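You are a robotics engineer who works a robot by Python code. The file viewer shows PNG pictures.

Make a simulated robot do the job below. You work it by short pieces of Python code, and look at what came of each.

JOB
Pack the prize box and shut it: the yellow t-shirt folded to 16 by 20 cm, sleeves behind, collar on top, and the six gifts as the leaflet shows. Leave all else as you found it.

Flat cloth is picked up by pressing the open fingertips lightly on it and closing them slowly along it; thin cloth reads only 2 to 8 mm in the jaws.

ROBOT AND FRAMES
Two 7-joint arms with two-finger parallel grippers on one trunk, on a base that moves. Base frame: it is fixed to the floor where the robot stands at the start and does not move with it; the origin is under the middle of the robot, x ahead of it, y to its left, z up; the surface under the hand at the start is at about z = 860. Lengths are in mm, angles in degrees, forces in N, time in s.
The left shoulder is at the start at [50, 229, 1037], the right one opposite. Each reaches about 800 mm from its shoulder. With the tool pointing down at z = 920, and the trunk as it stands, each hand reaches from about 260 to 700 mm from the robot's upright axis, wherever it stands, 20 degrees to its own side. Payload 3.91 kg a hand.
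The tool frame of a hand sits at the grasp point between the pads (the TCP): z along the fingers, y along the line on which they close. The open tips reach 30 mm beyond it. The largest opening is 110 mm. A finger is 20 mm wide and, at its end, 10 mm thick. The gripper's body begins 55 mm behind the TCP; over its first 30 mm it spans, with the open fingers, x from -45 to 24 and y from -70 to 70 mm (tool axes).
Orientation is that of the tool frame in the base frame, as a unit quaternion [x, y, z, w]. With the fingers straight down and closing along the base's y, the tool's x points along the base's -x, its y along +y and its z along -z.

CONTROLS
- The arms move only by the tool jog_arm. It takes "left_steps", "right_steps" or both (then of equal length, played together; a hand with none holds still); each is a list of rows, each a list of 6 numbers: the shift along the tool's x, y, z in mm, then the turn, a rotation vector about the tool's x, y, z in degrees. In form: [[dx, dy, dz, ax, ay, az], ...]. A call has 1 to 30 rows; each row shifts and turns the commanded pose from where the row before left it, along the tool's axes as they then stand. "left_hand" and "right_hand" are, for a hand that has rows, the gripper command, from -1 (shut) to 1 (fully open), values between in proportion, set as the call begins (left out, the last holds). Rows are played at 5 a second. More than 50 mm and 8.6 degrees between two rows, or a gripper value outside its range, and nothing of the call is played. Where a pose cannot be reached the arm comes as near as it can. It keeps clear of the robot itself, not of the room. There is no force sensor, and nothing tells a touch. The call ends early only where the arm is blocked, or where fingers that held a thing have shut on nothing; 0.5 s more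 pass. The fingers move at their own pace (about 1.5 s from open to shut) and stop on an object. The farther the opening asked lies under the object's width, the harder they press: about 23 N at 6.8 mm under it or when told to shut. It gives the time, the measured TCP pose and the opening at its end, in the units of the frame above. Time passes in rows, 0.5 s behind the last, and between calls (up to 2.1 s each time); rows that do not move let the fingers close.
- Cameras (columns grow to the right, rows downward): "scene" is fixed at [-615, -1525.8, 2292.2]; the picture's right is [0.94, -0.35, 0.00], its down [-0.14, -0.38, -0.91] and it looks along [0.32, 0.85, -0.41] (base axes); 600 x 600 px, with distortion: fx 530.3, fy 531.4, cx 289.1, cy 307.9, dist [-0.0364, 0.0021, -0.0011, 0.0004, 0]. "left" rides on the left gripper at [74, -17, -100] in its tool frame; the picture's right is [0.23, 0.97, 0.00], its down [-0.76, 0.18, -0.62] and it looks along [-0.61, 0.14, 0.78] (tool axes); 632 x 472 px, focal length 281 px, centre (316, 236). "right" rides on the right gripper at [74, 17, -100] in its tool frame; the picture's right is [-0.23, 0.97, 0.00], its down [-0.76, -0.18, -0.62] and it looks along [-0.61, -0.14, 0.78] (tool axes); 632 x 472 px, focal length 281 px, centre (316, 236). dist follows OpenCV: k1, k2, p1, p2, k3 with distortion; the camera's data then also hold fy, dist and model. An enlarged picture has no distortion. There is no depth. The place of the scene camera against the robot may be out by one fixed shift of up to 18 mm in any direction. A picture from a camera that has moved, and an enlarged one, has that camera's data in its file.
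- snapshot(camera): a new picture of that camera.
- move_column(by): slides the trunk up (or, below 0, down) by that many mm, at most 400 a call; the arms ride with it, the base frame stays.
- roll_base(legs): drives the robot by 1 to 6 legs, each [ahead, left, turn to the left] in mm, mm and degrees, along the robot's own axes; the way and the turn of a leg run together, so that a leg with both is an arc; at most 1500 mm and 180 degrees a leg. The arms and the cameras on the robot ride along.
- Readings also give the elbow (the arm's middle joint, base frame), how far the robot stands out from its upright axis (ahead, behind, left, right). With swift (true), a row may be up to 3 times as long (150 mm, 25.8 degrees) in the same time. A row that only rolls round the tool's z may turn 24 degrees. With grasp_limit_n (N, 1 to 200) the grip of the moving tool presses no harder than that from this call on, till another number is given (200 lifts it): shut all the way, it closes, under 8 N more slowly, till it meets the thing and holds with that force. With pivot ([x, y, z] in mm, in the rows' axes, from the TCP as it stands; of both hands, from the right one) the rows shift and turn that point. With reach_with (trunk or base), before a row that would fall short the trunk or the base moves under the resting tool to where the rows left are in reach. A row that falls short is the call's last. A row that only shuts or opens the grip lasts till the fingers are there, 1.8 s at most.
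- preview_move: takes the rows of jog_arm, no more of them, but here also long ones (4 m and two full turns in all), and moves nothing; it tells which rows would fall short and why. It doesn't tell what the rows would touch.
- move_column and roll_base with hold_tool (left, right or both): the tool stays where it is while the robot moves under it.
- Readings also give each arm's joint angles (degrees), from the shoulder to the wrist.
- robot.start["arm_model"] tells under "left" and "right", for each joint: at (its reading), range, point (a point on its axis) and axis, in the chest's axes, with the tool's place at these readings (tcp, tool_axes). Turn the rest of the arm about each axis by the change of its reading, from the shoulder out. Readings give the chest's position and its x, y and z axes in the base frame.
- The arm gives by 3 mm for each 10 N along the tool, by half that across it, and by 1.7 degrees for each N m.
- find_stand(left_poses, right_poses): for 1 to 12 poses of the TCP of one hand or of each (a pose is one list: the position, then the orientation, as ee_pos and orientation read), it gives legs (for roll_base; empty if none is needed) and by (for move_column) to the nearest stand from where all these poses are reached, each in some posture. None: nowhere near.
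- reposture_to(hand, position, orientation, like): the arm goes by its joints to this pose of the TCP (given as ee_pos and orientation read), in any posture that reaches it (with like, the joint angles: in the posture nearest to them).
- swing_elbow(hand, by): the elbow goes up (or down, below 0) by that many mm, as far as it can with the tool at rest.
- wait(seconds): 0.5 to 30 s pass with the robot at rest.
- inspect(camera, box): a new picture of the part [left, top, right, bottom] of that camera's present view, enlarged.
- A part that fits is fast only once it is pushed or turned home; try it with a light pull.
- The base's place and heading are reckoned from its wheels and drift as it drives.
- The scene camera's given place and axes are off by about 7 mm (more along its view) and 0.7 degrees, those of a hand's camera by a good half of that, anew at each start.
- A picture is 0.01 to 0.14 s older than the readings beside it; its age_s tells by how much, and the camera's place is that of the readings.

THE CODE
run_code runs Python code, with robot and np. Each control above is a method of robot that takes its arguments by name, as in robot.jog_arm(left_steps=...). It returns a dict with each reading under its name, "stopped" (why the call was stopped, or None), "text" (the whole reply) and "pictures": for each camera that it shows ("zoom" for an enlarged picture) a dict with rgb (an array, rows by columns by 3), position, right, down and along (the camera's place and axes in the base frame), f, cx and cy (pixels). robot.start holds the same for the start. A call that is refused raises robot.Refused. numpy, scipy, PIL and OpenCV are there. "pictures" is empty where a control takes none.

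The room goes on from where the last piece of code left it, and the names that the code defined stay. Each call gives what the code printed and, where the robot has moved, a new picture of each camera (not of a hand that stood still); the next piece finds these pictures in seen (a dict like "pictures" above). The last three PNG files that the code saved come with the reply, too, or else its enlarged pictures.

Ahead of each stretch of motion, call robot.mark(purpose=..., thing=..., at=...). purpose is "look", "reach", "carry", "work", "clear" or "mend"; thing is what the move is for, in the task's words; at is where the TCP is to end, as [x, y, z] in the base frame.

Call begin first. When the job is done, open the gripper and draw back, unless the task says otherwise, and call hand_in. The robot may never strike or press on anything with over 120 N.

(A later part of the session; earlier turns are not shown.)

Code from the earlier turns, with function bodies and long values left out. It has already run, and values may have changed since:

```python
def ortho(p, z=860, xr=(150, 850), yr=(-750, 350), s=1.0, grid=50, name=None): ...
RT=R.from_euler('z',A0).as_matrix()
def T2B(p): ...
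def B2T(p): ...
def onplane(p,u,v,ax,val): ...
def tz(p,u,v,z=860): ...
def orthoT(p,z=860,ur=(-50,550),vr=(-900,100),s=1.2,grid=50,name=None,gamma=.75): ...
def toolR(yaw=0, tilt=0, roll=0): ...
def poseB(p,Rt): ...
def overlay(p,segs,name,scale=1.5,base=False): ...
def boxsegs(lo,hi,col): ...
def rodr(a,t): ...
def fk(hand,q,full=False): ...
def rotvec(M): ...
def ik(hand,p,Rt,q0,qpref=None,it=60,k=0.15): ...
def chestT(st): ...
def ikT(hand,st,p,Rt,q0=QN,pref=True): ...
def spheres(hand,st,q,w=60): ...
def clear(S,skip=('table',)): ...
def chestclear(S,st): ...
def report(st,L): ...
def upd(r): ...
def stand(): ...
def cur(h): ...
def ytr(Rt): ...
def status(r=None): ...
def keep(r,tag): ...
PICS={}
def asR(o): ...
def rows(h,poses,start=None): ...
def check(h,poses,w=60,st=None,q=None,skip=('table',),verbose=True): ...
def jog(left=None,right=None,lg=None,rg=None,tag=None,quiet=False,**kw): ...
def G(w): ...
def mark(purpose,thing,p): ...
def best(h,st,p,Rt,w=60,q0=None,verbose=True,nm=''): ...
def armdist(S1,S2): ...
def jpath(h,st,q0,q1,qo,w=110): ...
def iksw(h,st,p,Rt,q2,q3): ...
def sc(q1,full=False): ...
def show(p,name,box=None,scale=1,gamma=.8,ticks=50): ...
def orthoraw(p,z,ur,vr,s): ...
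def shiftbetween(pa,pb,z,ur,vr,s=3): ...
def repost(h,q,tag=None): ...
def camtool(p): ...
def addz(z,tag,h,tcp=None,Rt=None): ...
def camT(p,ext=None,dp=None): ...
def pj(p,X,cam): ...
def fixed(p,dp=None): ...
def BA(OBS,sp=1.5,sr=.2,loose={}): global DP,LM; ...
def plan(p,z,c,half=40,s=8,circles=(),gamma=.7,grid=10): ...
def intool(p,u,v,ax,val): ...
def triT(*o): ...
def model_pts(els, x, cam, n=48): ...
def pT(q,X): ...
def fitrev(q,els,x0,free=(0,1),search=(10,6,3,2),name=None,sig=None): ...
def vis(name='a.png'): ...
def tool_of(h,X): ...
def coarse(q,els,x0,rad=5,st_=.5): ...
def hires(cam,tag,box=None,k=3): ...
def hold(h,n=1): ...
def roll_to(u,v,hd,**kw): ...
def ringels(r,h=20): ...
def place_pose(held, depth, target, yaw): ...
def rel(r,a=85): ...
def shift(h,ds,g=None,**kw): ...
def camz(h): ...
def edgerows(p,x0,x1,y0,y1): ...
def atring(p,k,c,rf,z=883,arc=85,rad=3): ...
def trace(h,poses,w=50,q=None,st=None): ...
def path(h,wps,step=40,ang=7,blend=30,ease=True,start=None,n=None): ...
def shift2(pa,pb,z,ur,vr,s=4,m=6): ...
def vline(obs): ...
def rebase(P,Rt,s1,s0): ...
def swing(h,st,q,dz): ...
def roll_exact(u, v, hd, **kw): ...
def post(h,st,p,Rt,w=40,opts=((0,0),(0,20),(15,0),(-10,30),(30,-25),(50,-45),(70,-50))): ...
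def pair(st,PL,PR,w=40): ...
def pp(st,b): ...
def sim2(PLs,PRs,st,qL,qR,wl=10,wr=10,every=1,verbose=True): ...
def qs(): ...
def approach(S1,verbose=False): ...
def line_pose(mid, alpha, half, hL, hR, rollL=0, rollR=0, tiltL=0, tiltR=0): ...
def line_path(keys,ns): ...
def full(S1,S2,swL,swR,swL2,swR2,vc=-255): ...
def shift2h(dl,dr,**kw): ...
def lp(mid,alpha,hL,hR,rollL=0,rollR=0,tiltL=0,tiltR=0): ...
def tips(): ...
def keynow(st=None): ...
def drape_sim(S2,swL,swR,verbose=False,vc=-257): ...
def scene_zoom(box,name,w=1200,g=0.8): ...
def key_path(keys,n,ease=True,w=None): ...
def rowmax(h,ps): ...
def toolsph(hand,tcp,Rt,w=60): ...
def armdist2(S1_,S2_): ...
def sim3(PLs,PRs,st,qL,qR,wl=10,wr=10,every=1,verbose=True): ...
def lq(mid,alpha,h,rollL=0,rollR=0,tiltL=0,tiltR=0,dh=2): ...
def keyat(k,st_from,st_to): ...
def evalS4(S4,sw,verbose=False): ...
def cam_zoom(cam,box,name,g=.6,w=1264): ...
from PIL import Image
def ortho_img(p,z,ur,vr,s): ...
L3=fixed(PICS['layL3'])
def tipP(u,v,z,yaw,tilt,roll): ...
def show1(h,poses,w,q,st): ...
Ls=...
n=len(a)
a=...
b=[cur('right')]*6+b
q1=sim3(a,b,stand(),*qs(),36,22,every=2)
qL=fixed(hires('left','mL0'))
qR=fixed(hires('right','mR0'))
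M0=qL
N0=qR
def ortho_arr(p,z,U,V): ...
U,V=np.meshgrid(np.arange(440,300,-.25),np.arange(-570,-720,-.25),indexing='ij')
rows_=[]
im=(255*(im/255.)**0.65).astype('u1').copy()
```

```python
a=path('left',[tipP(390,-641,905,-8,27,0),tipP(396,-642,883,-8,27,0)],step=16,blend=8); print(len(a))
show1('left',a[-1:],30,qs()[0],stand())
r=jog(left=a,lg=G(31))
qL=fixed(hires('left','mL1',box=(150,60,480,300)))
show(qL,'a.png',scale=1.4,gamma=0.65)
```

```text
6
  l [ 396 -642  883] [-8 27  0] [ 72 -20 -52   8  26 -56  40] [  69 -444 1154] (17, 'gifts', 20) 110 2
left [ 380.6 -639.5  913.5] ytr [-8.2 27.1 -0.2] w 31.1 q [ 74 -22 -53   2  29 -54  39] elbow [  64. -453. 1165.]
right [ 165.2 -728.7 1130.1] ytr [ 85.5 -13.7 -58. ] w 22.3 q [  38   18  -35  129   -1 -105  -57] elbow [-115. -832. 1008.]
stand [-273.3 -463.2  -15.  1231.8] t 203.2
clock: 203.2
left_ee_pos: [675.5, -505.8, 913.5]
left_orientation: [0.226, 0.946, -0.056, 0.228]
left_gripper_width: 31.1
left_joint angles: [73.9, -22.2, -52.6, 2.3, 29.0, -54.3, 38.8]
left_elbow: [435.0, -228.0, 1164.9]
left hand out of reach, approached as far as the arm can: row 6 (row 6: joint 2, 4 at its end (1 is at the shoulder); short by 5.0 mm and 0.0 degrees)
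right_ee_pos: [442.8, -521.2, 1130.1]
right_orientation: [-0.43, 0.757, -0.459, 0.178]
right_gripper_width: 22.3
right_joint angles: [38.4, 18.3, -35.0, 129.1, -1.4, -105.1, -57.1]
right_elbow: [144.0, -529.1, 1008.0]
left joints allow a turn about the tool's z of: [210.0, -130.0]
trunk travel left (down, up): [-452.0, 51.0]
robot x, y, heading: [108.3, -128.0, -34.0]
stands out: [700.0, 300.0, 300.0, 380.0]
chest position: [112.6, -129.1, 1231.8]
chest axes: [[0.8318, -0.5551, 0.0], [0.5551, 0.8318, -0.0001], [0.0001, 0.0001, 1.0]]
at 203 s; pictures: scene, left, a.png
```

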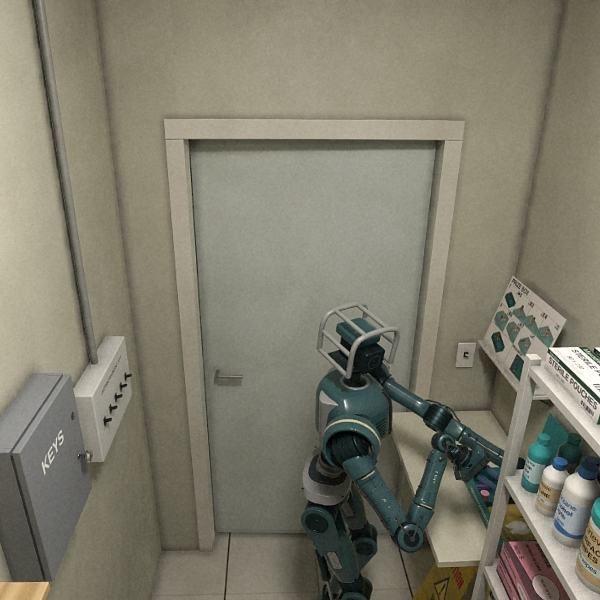

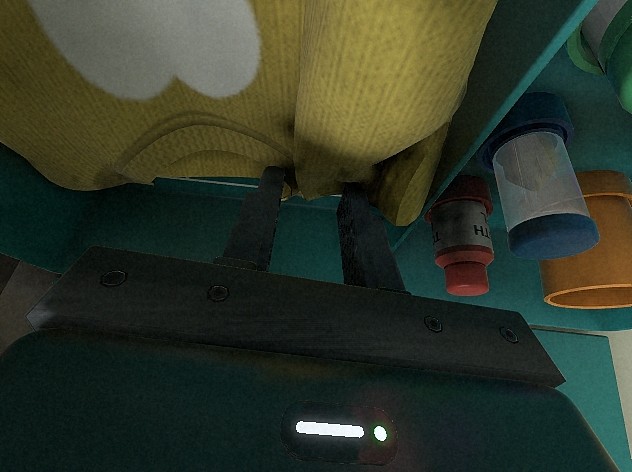

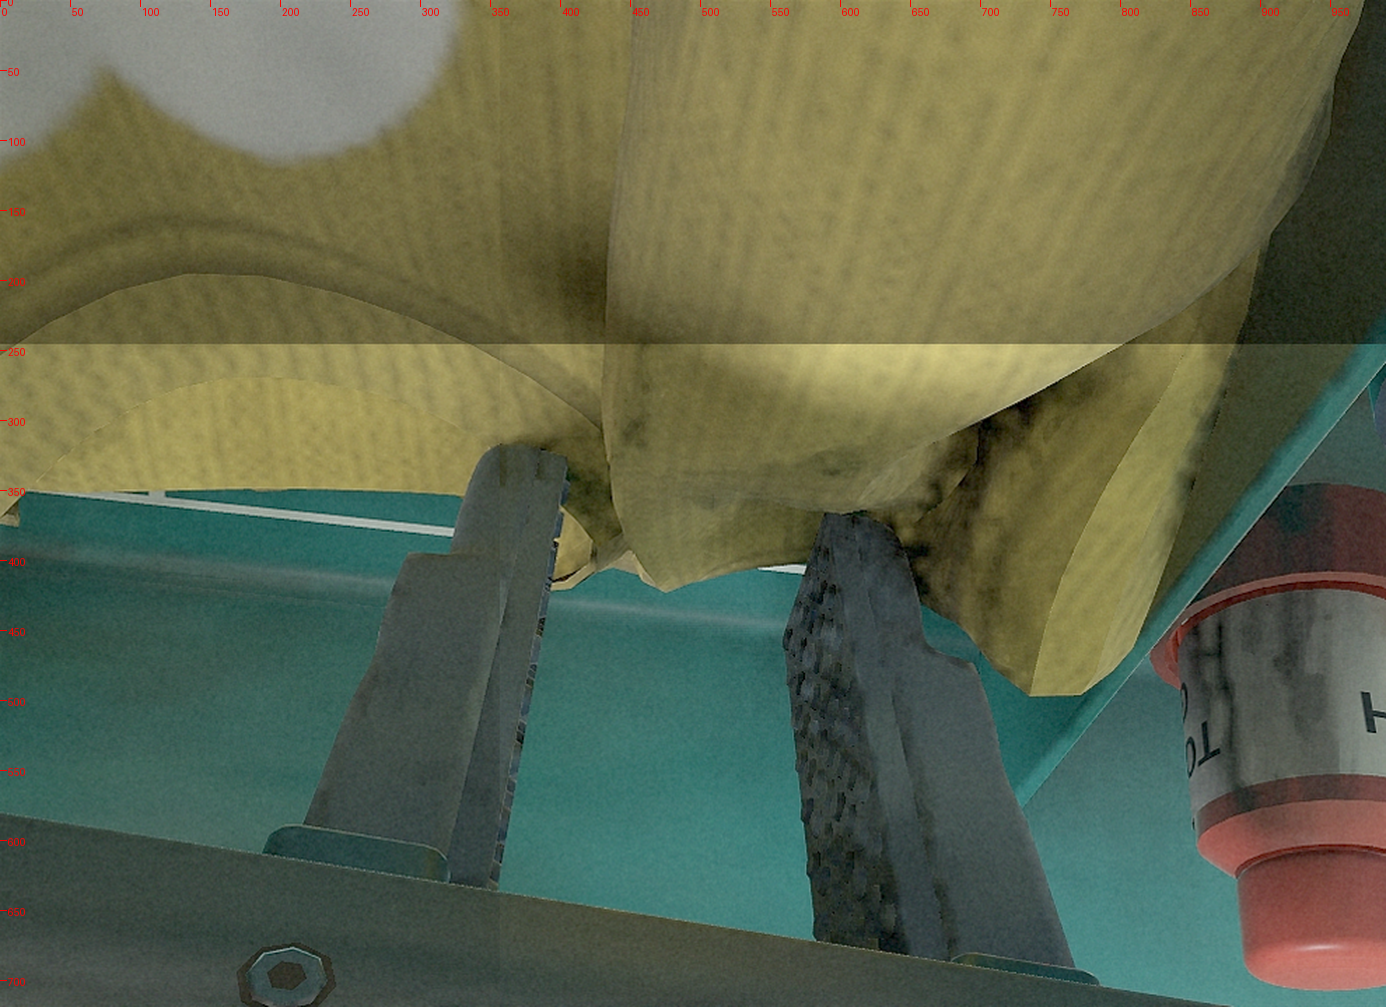

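```python
r=upd(robot.move_column(by=-50,hold_tool='left')); status(r)
p,Rt=cur('left'); print((p+30*Rt[:,2]).round(1))
a=path('left',[tipP(395,-641.5,880.5,-8,27,0)],n=2)
r=jog(left=a)
qL=fixed(hires('left','mL2',box=(150,60,480,300)))
show(qL,'a.png',scale=1.4,gamma=0.65)
```

```text
left [ 380.8 -640.   913.7] ytr [-8.2 27.1 -0.2] w 31.1 q [ 74 -23 -52   1  29 -54  38] elbow [  64. -456. 1167.]
right [ 165.1 -729.3 1127.1] ytr [ 85.6 -13.8 -57.9] w 22.3 q [  38   18  -35  129   -2 -105  -58] elbow [-117. -830. 1004.]
stand [-273.5 -463.4  -15.  1229.5] t 203.9
[ 394.3 -642.   887. ]
left [ 379.5 -638.   907.7] ytr [-7.6 27.1  0.3] w 31.1 q [ 71 -18 -58  11  30 -58  43] elbow [  71. -437. 1145.]
right [ 165.  -729.2 1127.4] ytr [ 85.5 -13.7 -58. ] w 22.3 q [  38   18  -35  129   -2 -105  -58] elbow [-116. -830. 1004.]
stand [-273.7 -463.3  -15.  1228.8] t 204.9
at 205 s; pictures: scene, left, a.png
```

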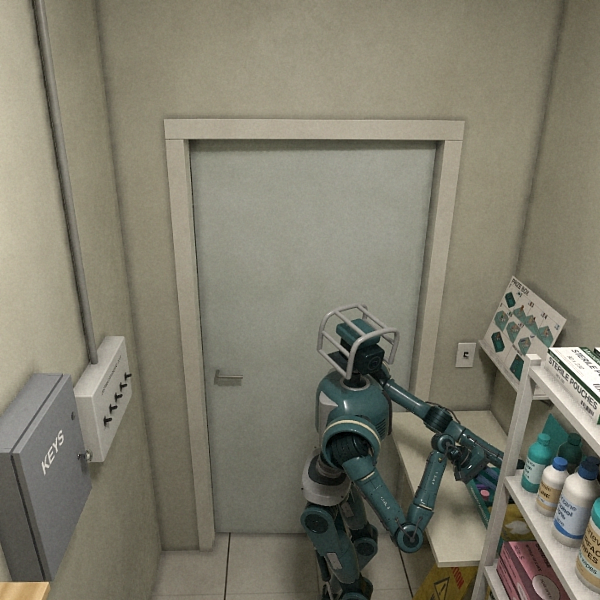

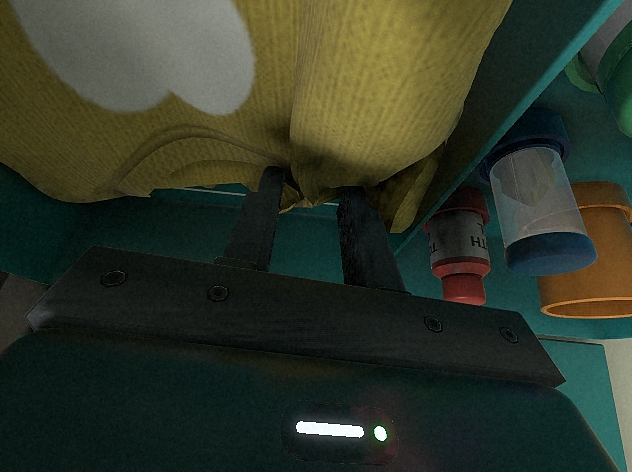

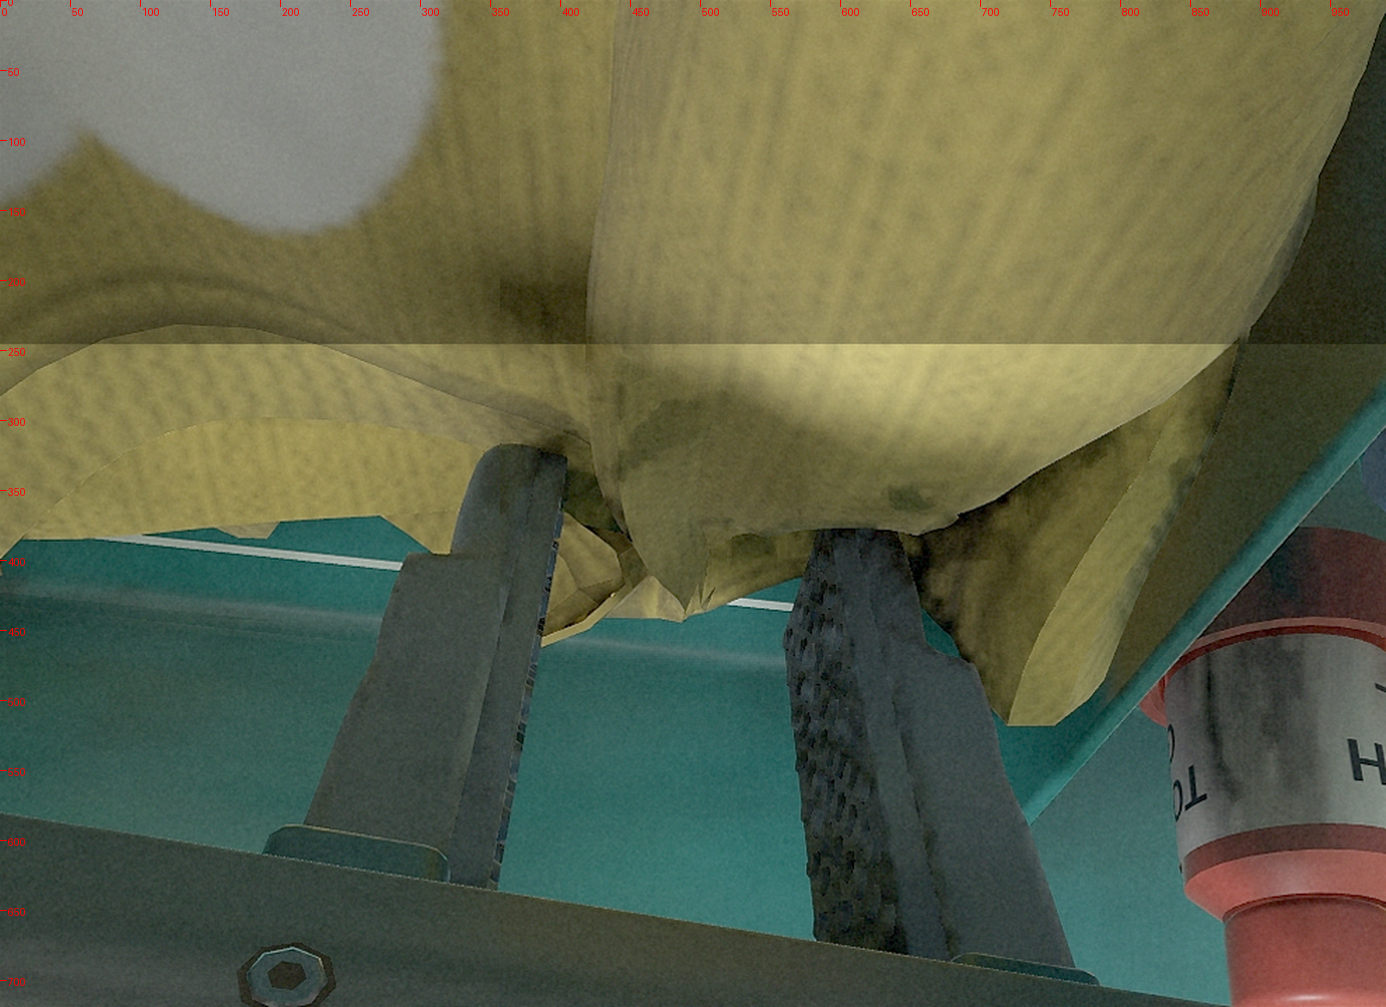

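```python
c=cur('left')
r=jog(left=[c]*8,lg=-1,grasp_limit_n=7)
a=[c]+path('left',[tipP(386,-642,915,-10,29,0)],n=3)
r=jog(left=a,lg=-1,grasp_limit_n=20)
qL=fixed(hires('left','mL3')); qR=fixed(hires('right','mR3',box=(330,50,540,280),k=5))
show(qL,'a.png',scale=0.9,gamma=0.65); show(qR,'b.png',scale=1.1,gamma=0.65)
```

```text
left [ 379.4 -637.8  907.7] ytr [-7.6 27.   0.3] w 3.9 q [ 71 -18 -58  12  31 -59  43] elbow [  72. -436. 1144.]
right [ 165.  -729.1 1127.2] ytr [ 85.5 -13.7 -58. ] w 22.3 q [  38   18  -35  129   -2 -105  -58] elbow [-116. -830. 1004.]
stand [-273.6 -463.3  -15.  1228.3] t 208.7
left [ 373.7 -640.4  940.8] ytr [-10.1  28.9  -0.4] w 3.5 q [ 66 -10 -55  35  25 -69  46] elbow [  88. -394. 1117.]
right [ 165.1 -729.2 1127.2] ytr [ 85.5 -13.7 -58. ] w 22.3 q [  38   18  -35  129   -2 -105  -58] elbow [-116. -830. 1004.]
stand [-273.5 -463.2  -15.  1228.5] t 209.9
at 210 s; pictures: scene, left, a.png, b.png
```

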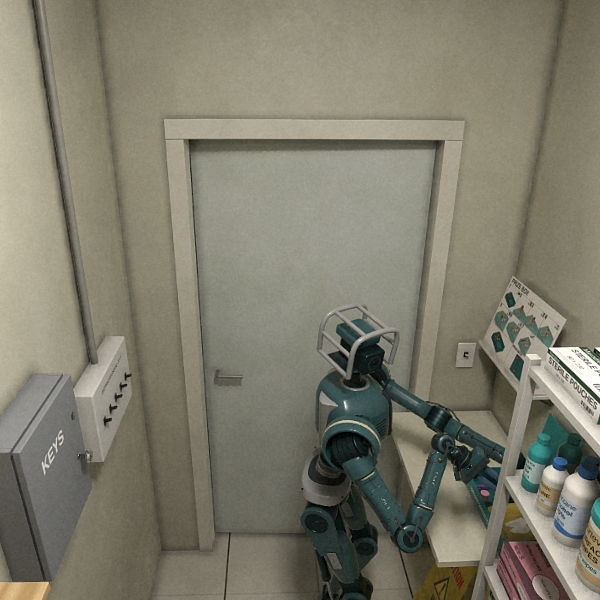

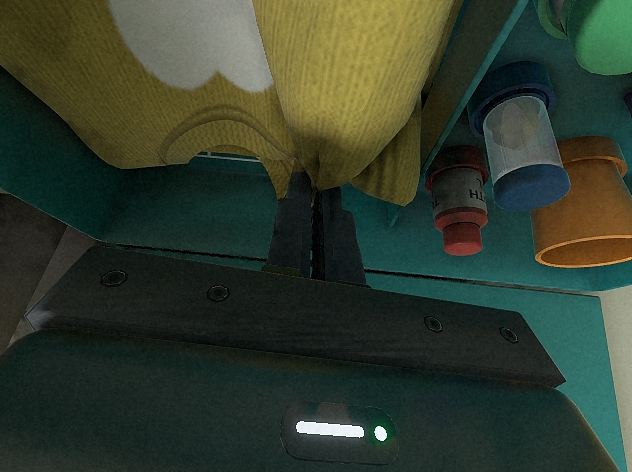

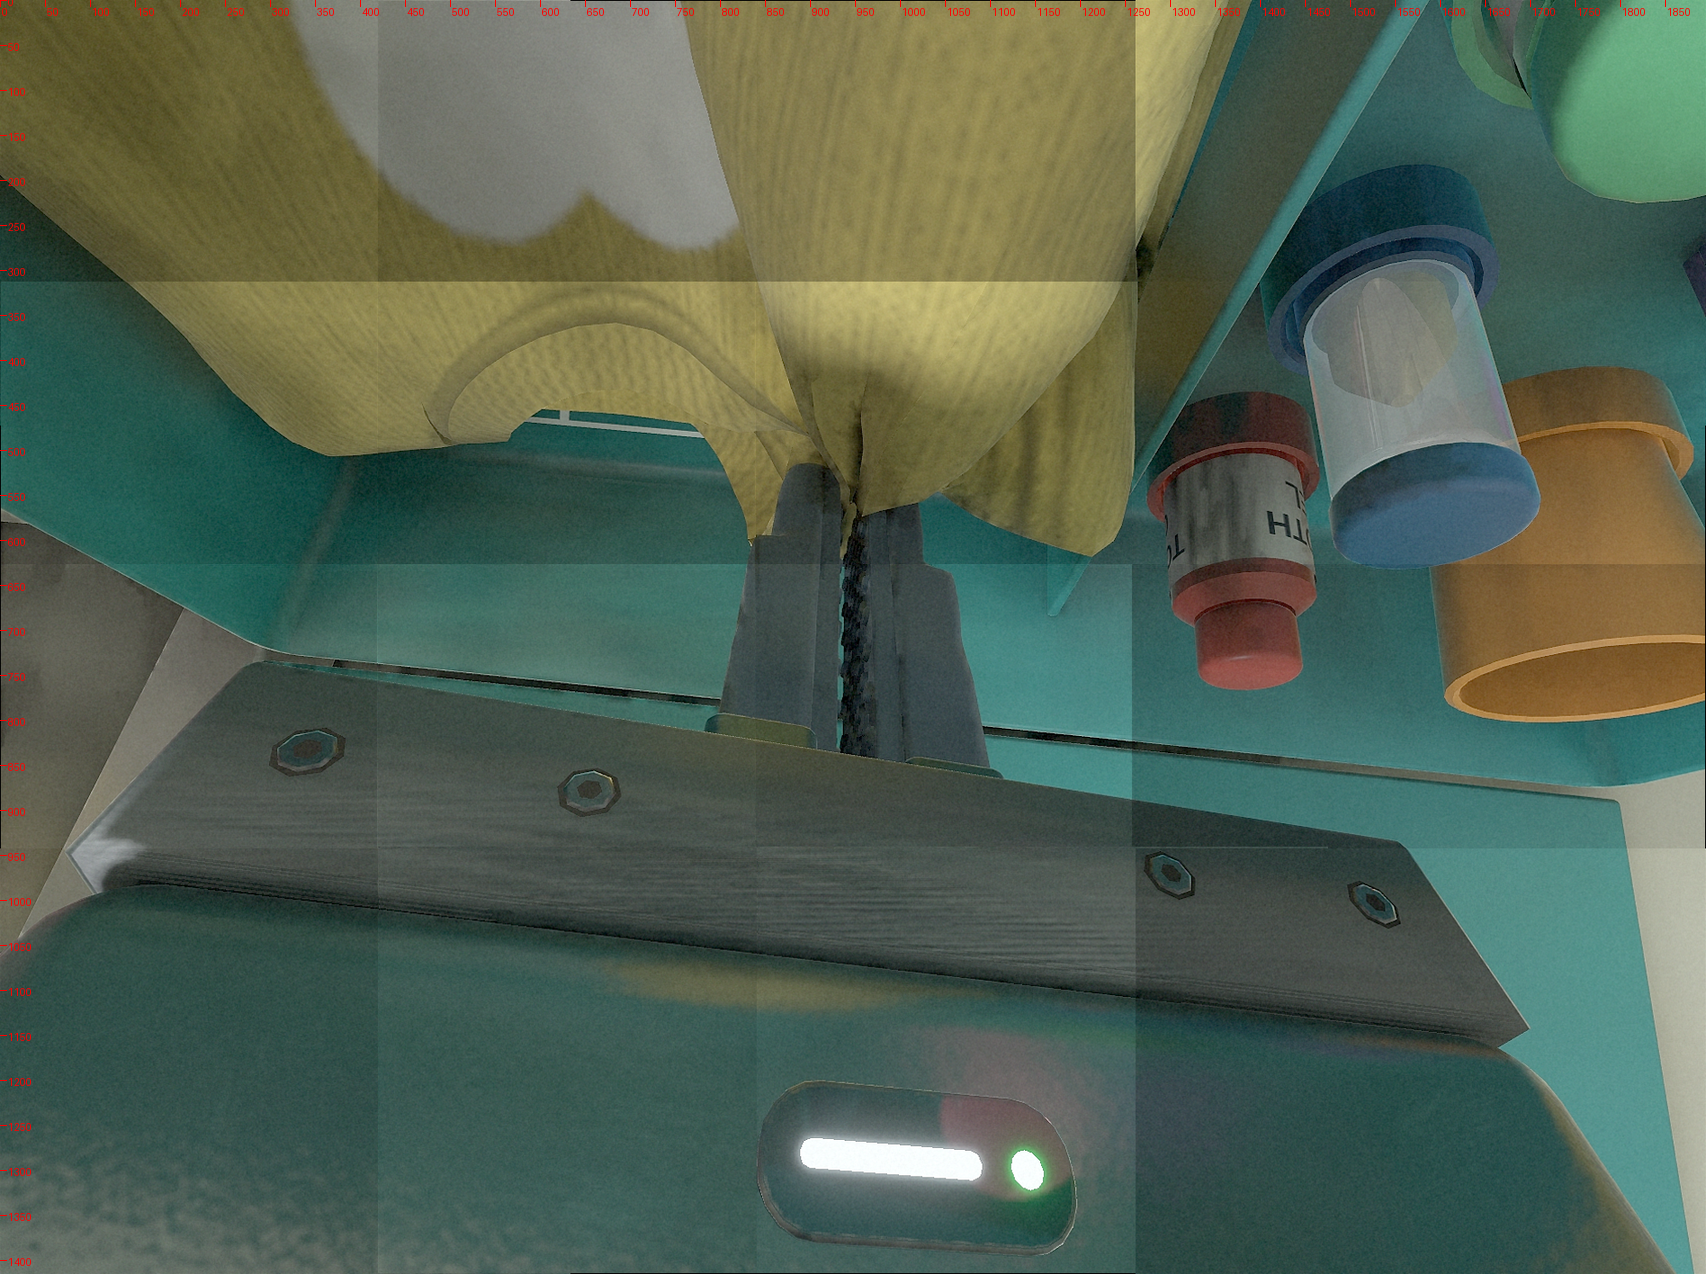

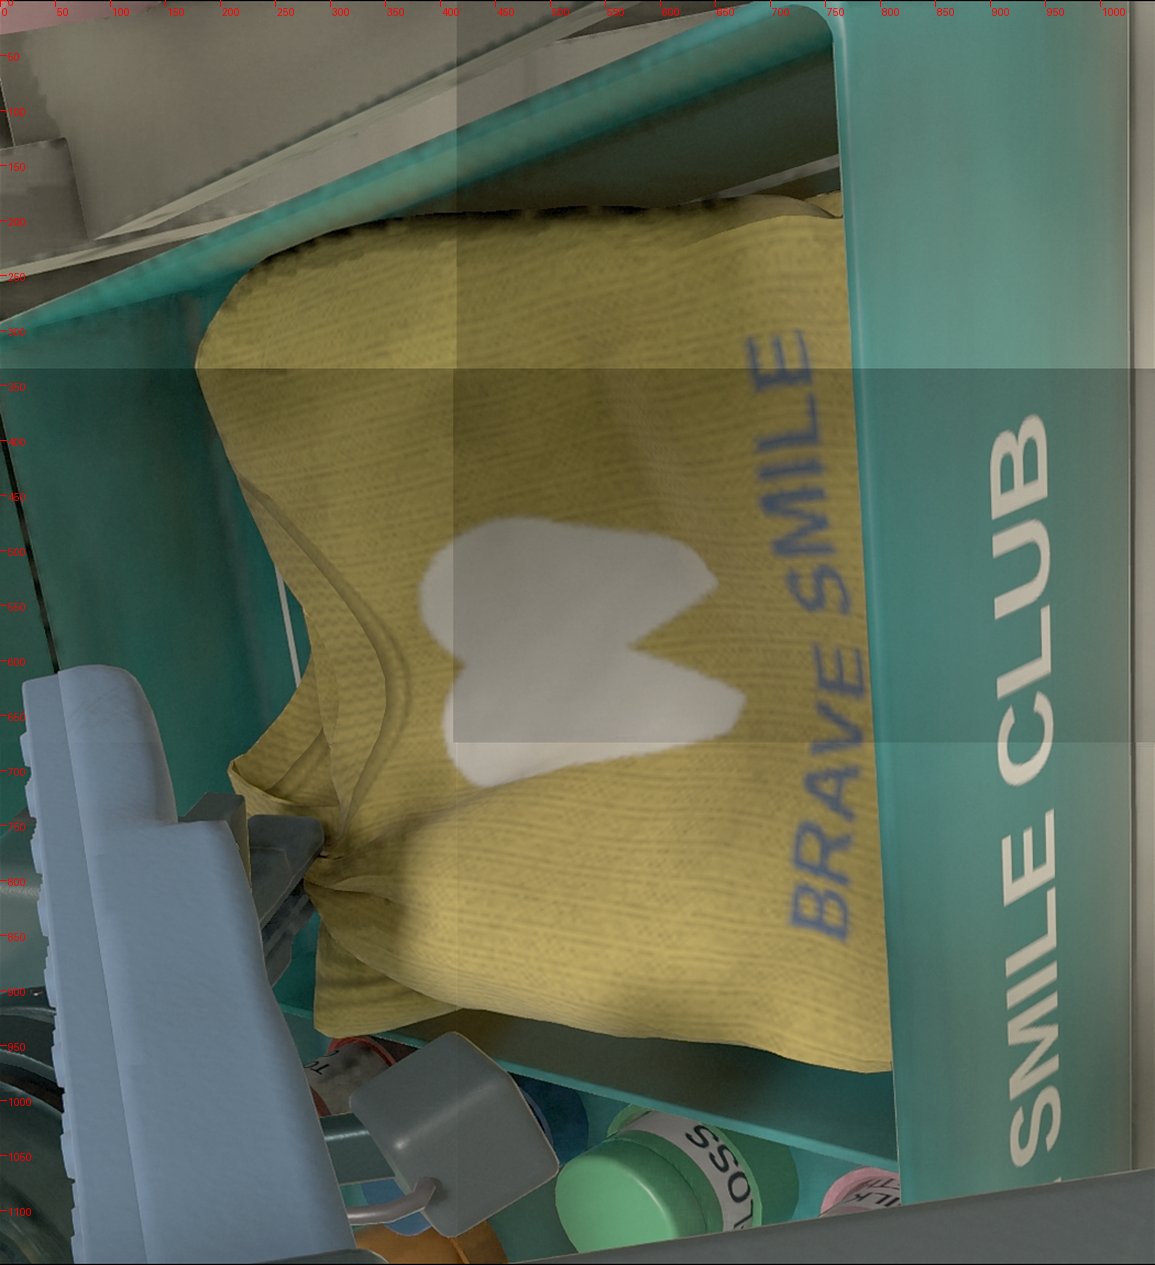

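```python
a=path('left',[tipP(362,-655,968,-22,34,0),tipP(303,-690,1005,-42,43,0)],step=22,ang=5,blend=30); print(len(a))
sim3(a,[cur('right')]*len(a),stand(),*qs(),5,22,every=3)
r=jog(left=a)
qL=fixed(hires('left','mL4')); qR=fixed(hires('right','mR4',box=(330,50,540,280),k=5))
show(qL,'a.png',scale=0.9,gamma=0.65); show(qR,'b.png',scale=1.1,gamma=0.65)
```

```text
10
0 L [ 369 -642  950] [ 65  -8 -55  41  25 -71  45] [  91 -384 1112] (40, 'gifts', 19) 0 |R [ 165 -729 1127] [  38   18  -35  129   -2 -105  -58] [-116 -830 1004] (64, 'post', 16) 112 0 ad 85 9 16
3 L [ 342 -651  992] [ 63  -1 -56  61  27 -76  41] [  99 -349 1097] (70, 'gifts', 19) 0 |R [ 165 -729 1127] [  38   18  -35  129   -2 -105  -58] [-116 -830 1004] (64, 'post', 16) 112 0 ad 73 9 13
6 L [ 306 -668 1016] [ 60   3 -57  75  29 -74  36] [ 100 -325 1084] (88, 'boxF', 12) 0 |R [ 165 -729 1127] [  38   18  -35  129   -2 -105  -58] [-116 -830 1004] (64, 'post', 16) 112 0 ad 52 9 13
9 L [ 288 -676 1027] [ 59   5 -58  80  30 -72  32] [ 100 -316 1080] (94, 'boxF', 12) 0 |R [ 165 -729 1127] [  38   18  -35  129   -2 -105  -58] [-116 -830 1004] (64, 'post', 16) 112 0 ad 46 9 13
left [ 287.6 -677.  1027.4] ytr [-42.1  42.8  -0.2] w 3.2 q [ 59   4 -57  80  30 -73  32] elbow [  98. -318. 1078.]
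right [ 165.1 -729.2 1127.2] ytr [ 85.5 -13.7 -58. ] w 22.3 q [  38   18  -35  129   -2 -105  -58] elbow [-116. -830. 1004.]
stand [-273.6 -463.2  -15.  1228.5] t 212.3
at 213 s; pictures: scene, left, a.png, b.png
```

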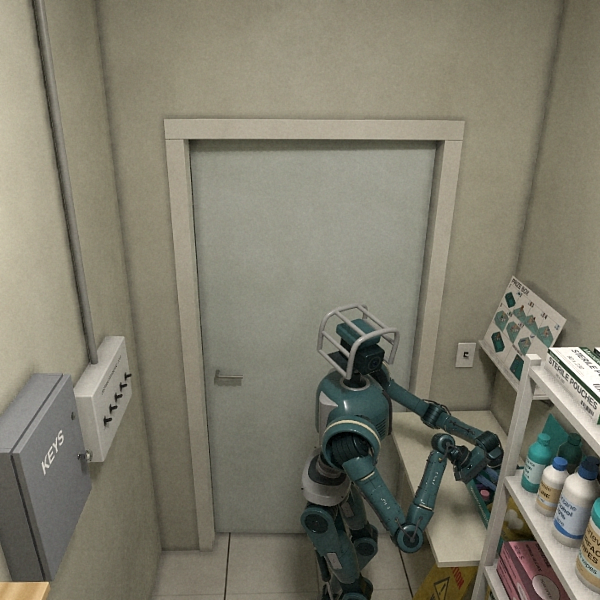

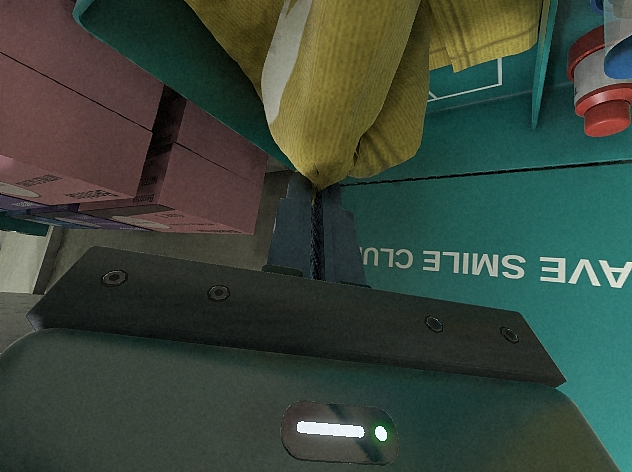

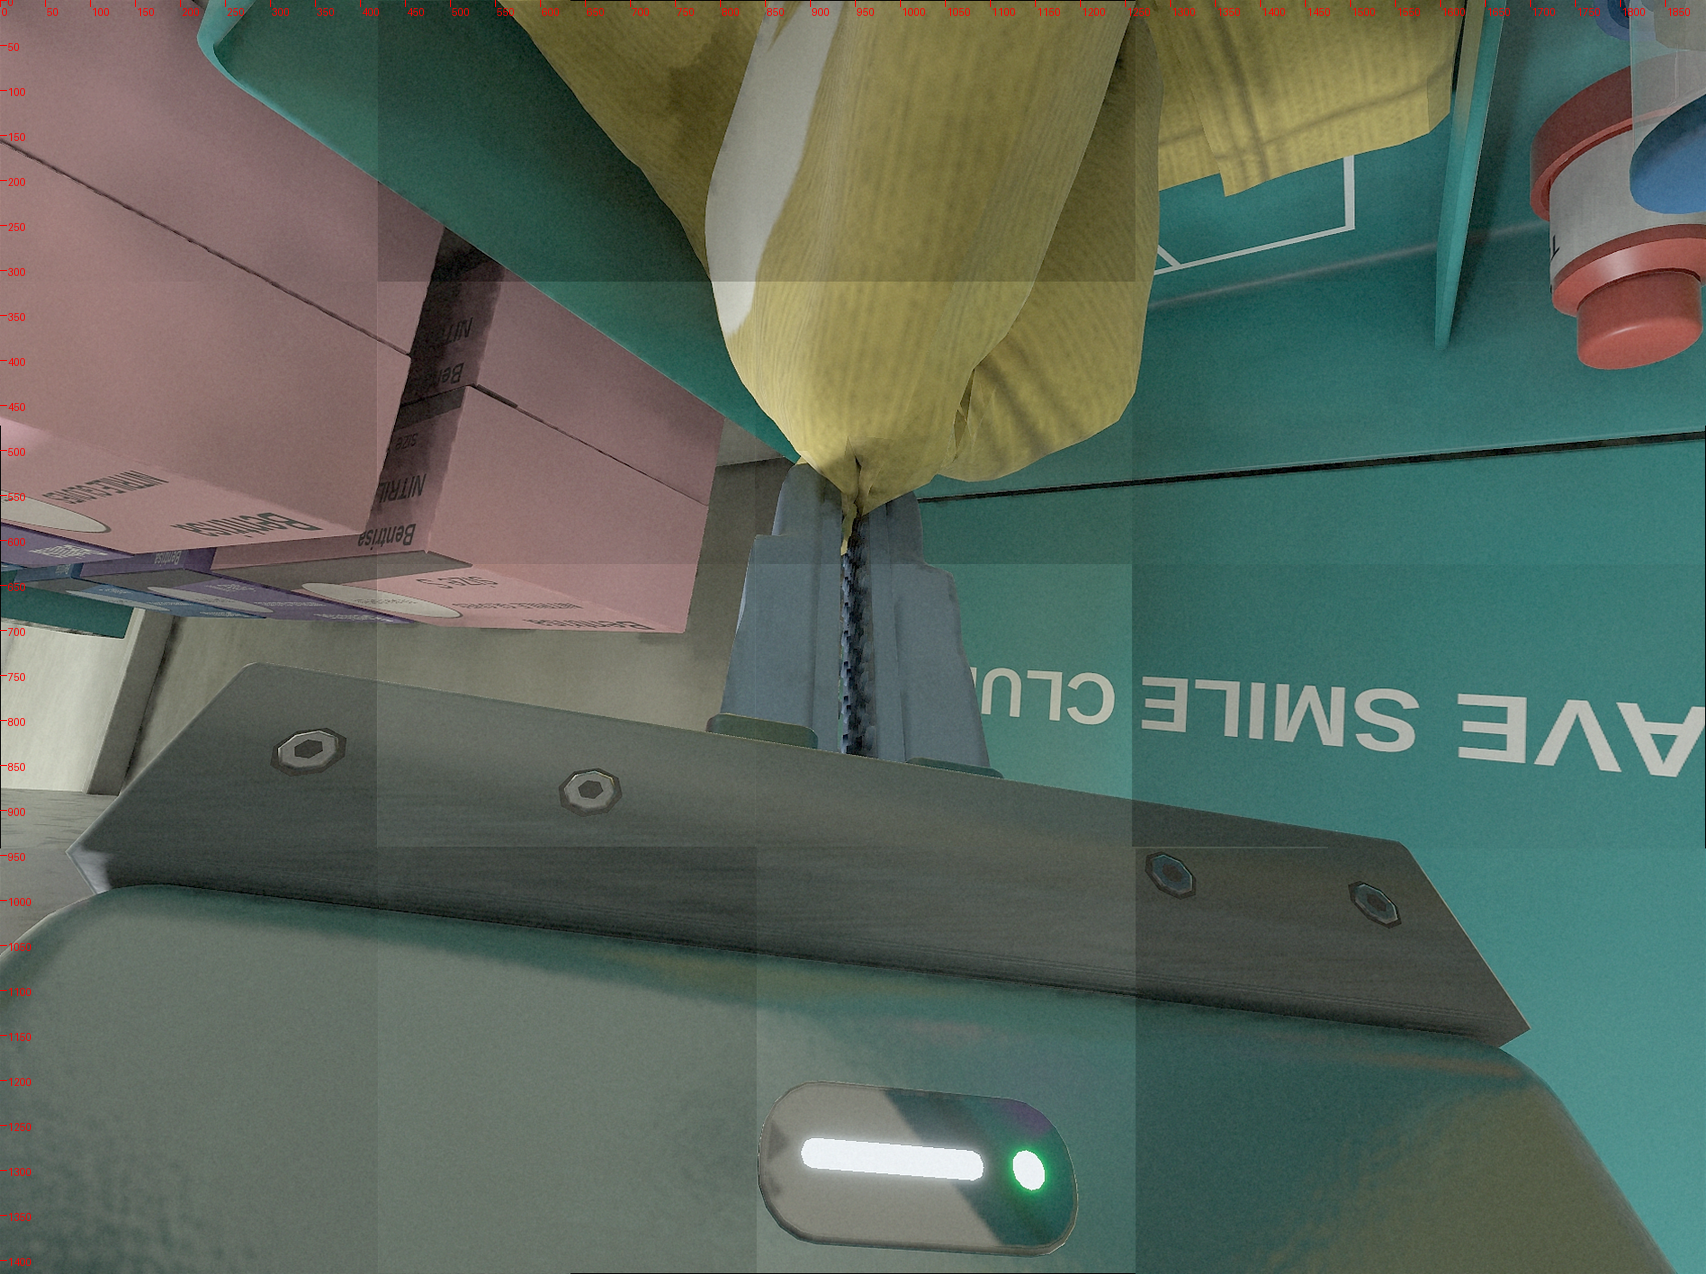

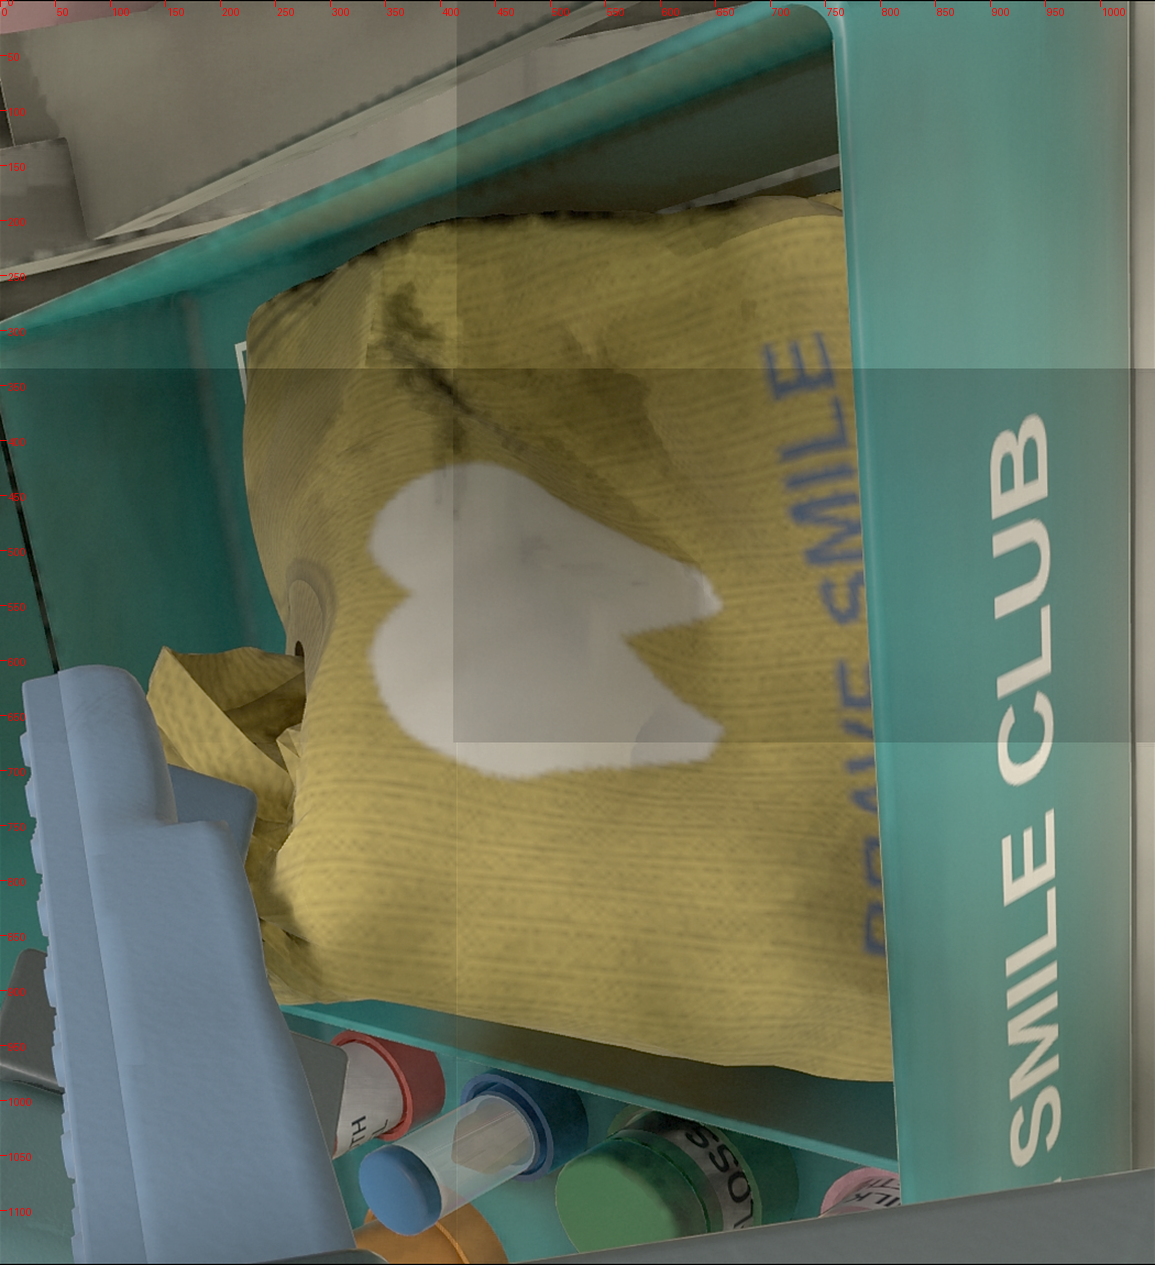

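```python
M4=qL;N4=qR; M3=fixed(PICS['mL3'])
print(B2T(M4['position']).round())
for px in [(1590,145),(1612,110),(1625,0),(1362,215),(1290,210),(1335,80),(1502,252)]:
    print(px,onplane(M4,*px,2,870).round())
for px in [(1245,465),(1288,300),(1285,90),(1080,535),(1130,440)]:
    print(px,[onplane(M4,*px,2,z).round().astype(int).tolist() for z in (990,960,930,900,875)])
show(M4,'a.png',box=(900,0,1700,600),scale=2,gamma=0.6,ticks=50)
```

```text
[ 186. -607. 1052.]
(1590, 145) [ 397. -596.  870.]
(1612, 110) [ 388. -593.  870.]
(1625, 0) [ 361. -593.  870.]
(1362, 215) [ 401. -644.  870.]
(1290, 210) [ 392. -661.  870.]
(1335, 80) [ 357. -645.  870.]
(1502, 252) [ 428. -613.  870.]
(1245, 465) [[304, -640, 990], [361, -657, 960], [418, -673, 930], [475, -690, 900], [523, -703, 875]]
(1288, 300) [[269, -628, 990], [309, -638, 960], [349, -648, 930], [389, -658, 900], [422, -667, 875]]
(1285, 90) [[243, -623, 990], [271, -631, 960], [299, -639, 930], [327, -647, 900], [351, -654, 875]]
(1080, 535) [[324, -676, 990], [391, -710, 960], [459, -743, 930], [526, -777, 900], [582, -805, 875]]
(1130, 440) [[292, -654, 990], [344, -677, 960], [396, -700, 930], [447, -723, 900], [490, -742, 875]]
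at 213 s; pictures: a.png
```

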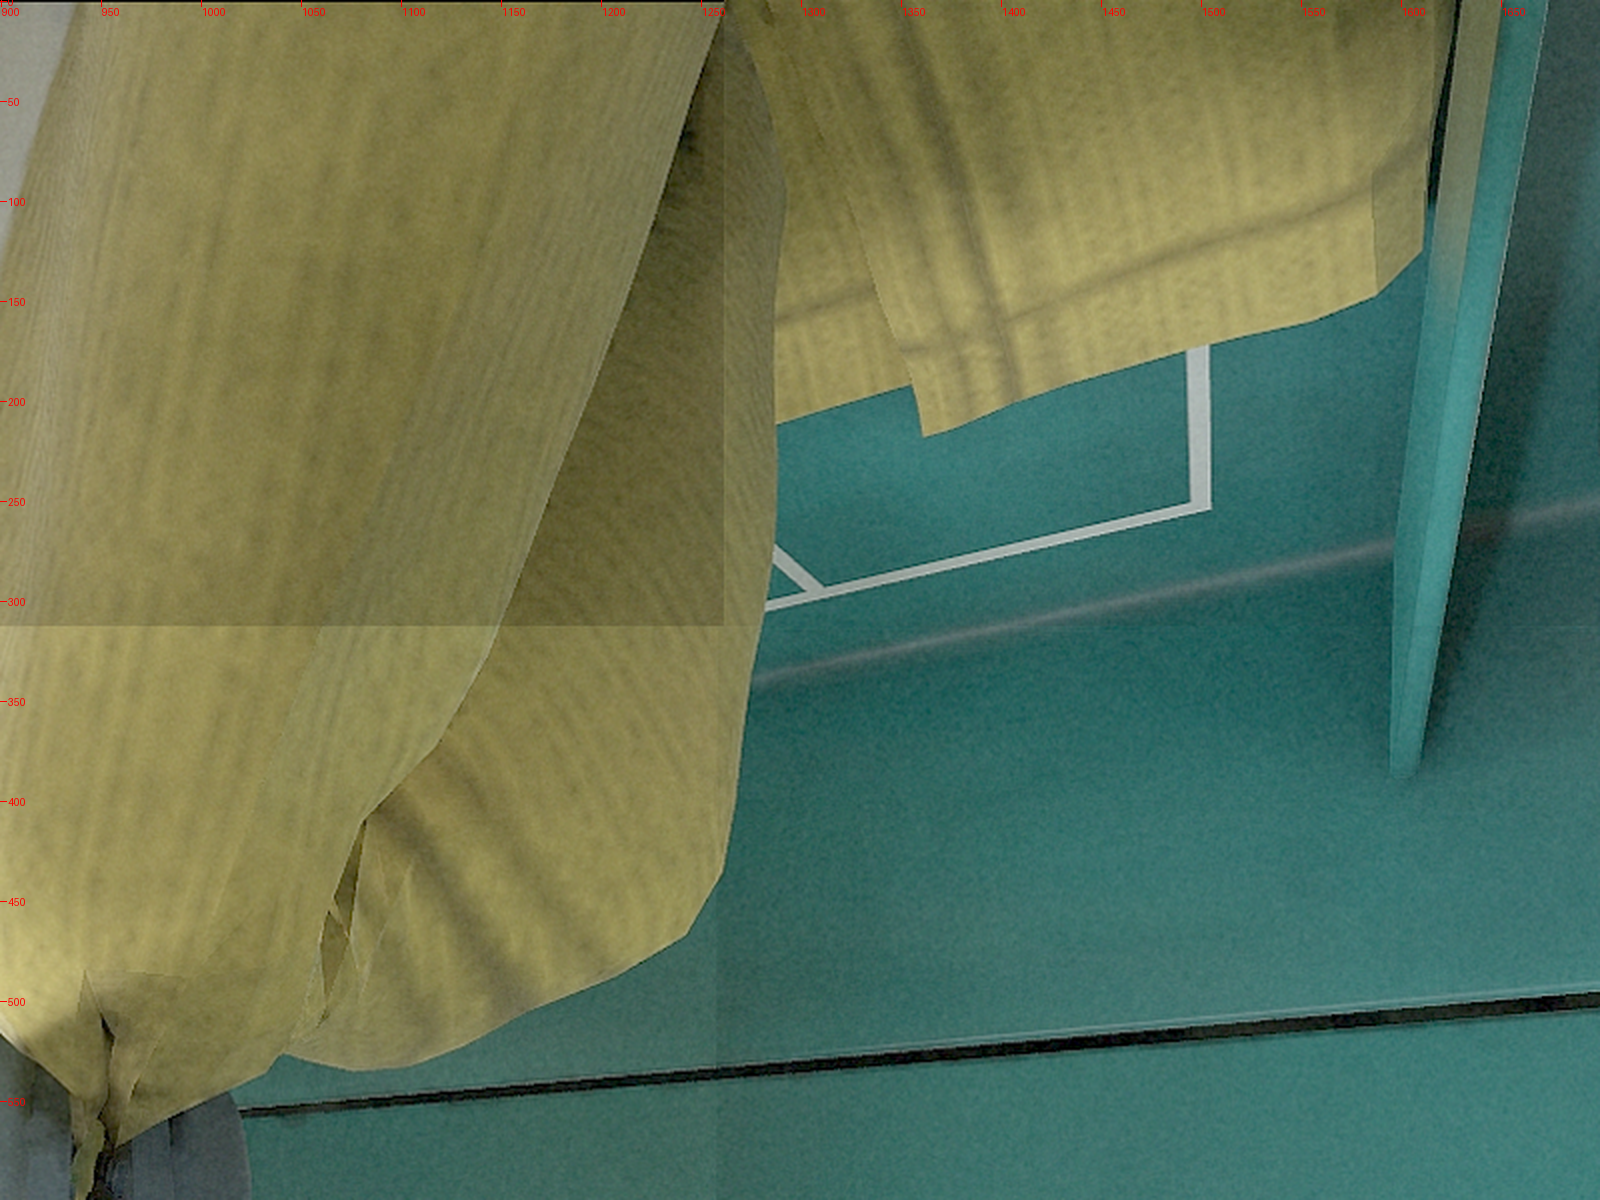

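```python
a=path('left',[tipP(275,-722,995,-48,34,0),tipP(254,-745,964,-52,24,0)],n=9)
b=path('right',[(np.array([95,-765,1115.]),toolR(70,-8,-55)),(np.array([55,-830,1085.]),toolR(50,5,-50))],n=9)
print(rowmax('left',a),rowmax('right',b))
sim3(a,b,stand(),*qs(),5,22,every=1)
```

```text
(np.float64(12.1), np.float64(3.1)) (np.float64(23.7), np.float64(3.9))
0 L [ 284 -682 1026] [ 60   3 -57  78  31 -73  31] [  98 -324 1080] (97, 'boxF', 12) 0 |R [ 155 -735 1125] [  37   18  -34  131   -2 -107  -57] [-121 -832 1001] (57, 'post', 16) 108 0 ad 49 9 13
1 L [ 278 -690 1025] [ 60   2 -57  76  33 -74  29] [  98 -333 1085] (94, 'boxF', 16) 0 |R [ 138 -743 1122] [  36   19  -33  134   -3 -110  -56] [-129 -835  998] (48, 'post', 16) 101 0 ad 57 9 13
2 L [ 272 -699 1022] [ 62   0 -58  74  35 -76  27] [  97 -344 1090] (86, 'boxF', 16) 0 |R [ 117 -754 1119] [  34   20  -32  137   -4 -113  -54] [-139 -838  993] (35, 'post', 16) 92 0 ad 68 9 13
3 L [ 265 -708 1017] [ 63  -2 -58  70  37 -77  25] [  96 -356 1096] (78, 'boxF', 16) 0 |R [  99 -767 1114] [  31   21  -29  140   -4 -115  -54] [-152 -840  987] (27, 'post', 16) 86 3 ad 80 9 13
4 L [ 259 -716 1011] [ 64  -5 -58  67  38 -78  23] [  94 -368 1101] (68, 'boxF', 16) 0 |R [  84 -783 1107] [  27   22  -25  142   -4 -115  -54] [-168 -839  978] (27, 'post', 16) 86 6 ad 93 9 13
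5 L [ 254 -724 1004] [ 64  -7 -59  62  40 -78  21] [  90 -381 1106] (58, 'boxF', 16) 0 |R [  72 -802 1098] [  23   23  -20  143   -2 -115  -53] [-187 -842  972] (39, 'post', 16) 91 1 ad 108 9 13
6 L [ 250 -730  998] [ 65  -9 -59  59  41 -79  20] [  87 -391 1110] (51, 'boxF', 16) 0 |R [  64 -816 1092] [  20   24  -16  144   -1 -114  -52] [-202 -844  968] (48, 'post', 16) 96 0 ad 118 9 13
7 L [ 248 -733  993] [ 66 -10 -59  56  42 -79  19] [  85 -398 1113] (45, 'boxF', 16) 0 |R [  58 -825 1087] [  19   24  -13  144    1 -114  -51] [-211 -845  965] (54, 'post', 16) 101 1 ad 125 9 13
8 L [ 246 -735  991] [ 66 -11 -59  55  42 -79  18] [  83 -401 1115] (43, 'boxF', 16) 0 |R [  55 -830 1085] [  18   24  -11  144    1 -113  -51] [-216 -845  964] (57, 'post', 16) 104 2 ad 129 9 13
at 213 s; pictures: none, as the robot has not moved
```

```python
for P,o in ((cur('right')[0],ytr(cur('right')[1])),((130,-755,1140),(78,-10,-62)),((120,-765,1110),(72,-5,-50))):
    b=path('right',[(np.array(P,float),toolR(*o))],n=9)
    sim3(a,b,stand(),*qs(),5,22,every=4)
```

```text
0 L [ 284 -682 1026] [ 60   3 -57  78  31 -73  31] [  98 -324 1080] (97, 'boxF', 12) 0 |R [ 165 -729 1127] [  38   18  -35  129   -2 -105  -58] [-116 -830 1004] (64, 'post', 16) 112 0 ad 41 9 13
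4 L [ 259 -716 1011] [ 64  -5 -58  67  38 -78  23] [  94 -368 1101] (68, 'boxF', 16) 0 |R [ 165 -729 1127] [  38   18  -35  129   -2 -105  -58] [-116 -830 1004] (64, 'post', 16) 112 0 ad 9 13 19
8 L [ 246 -735  991] [ 66 -11 -59  55  42 -79  18] [  83 -401 1115] (43, 'boxF', 16) 0 |R [ 165 -729 1127] [  38   18  -35  129   -2 -105  -58] [-116 -830 1004] (64, 'post', 16) 112 0 ad 2 9 17
0 L [ 284 -682 1026] [ 60   3 -57  78  31 -73  31] [  98 -324 1080] (97, 'boxF', 12) 0 |R [ 163 -731 1128] [  38   18  -34  130   -2 -105  -58] [-118 -831 1003] (61, 'post', 16) 111 0 ad 44 9 13
4 L [ 259 -716 1011] [ 64  -5 -58  67  38 -78  23] [  94 -368 1101] (68, 'boxF', 16) 0 |R [ 143 -746 1135] [  36   20  -32  134   -3 -106  -56] [-130 -840 1000] (46, 'post', 16) 102 0 ad 37 13 19
8 L [ 246 -735  991] [ 66 -11 -59  55  42 -79  18] [  83 -401 1115] (43, 'boxF', 16) 0 |R [ 130 -755 1140] [  35   22  -31  137   -4 -107  -55] [-138 -845  998] (36, 'post', 16) 95 0 ad 42 9 16
0 L [ 284 -682 1026] [ 60   3 -57  78  31 -73  31] [  98 -324 1080] (97, 'boxF', 12) 0 |R [ 162 -732 1126] [  38   18  -34  130   -1 -106  -58] [-118 -830 1003] (61, 'post', 16) 112 0 ad 44 13 16
4 L [ 259 -716 1011] [ 64  -5 -58  67  38 -78  23] [  94 -368 1101] (68, 'boxF', 16) 0 |R [ 137 -752 1116] [  35   19  -29  133    2 -111  -57] [-130 -835  997] (39, 'post', 16) 111 0 ad 37 13 16
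8 L [ 246 -735  991] [ 66 -11 -59  55  42 -79  18] [  83 -401 1115] (43, 'boxF', 16) 0 |R [ 120 -765 1110] [  34   20  -26  135    4 -115  -56] [-138 -837  993] (25, 'post', 16) 110 0 ad 43 13 16
at 213 s; pictures: none, as the robot has not moved
```

```python
b=path('right',[(np.array((128,-750,1140),float),toolR(78,-10,-62))],n=9)
mark('mend','yellow t-shirt: left shoulder fold',[246,-735,991])
r=jog(left=a,right=b)
qL=fixed(hires('left','mL5')); qR=fixed(hires('right','mR5',box=(300,30,560,300),k=4))
show(qL,'a.png',scale=0.9,gamma=0.65); show(qR,'b.png',scale=1.1,gamma=0.65)
```

```text
left [ 246.  -734.7  991.1] ytr [-51.9  24.1   0.2] w 3.2 q [ 66 -11 -60  55  42 -79  18] elbow [  85. -400. 1116.]
right [ 127.2 -749.9 1139.8] ytr [ 78.  -10.  -61.7] w 22.3 q [  35   21  -32  138   -4 -108  -55] elbow [-137. -843.  998.]
stand [-273.6 -463.2  -15.  1229.6] t 214.6
at 215 s; pictures: scene, right, left, a.png, b.png
```

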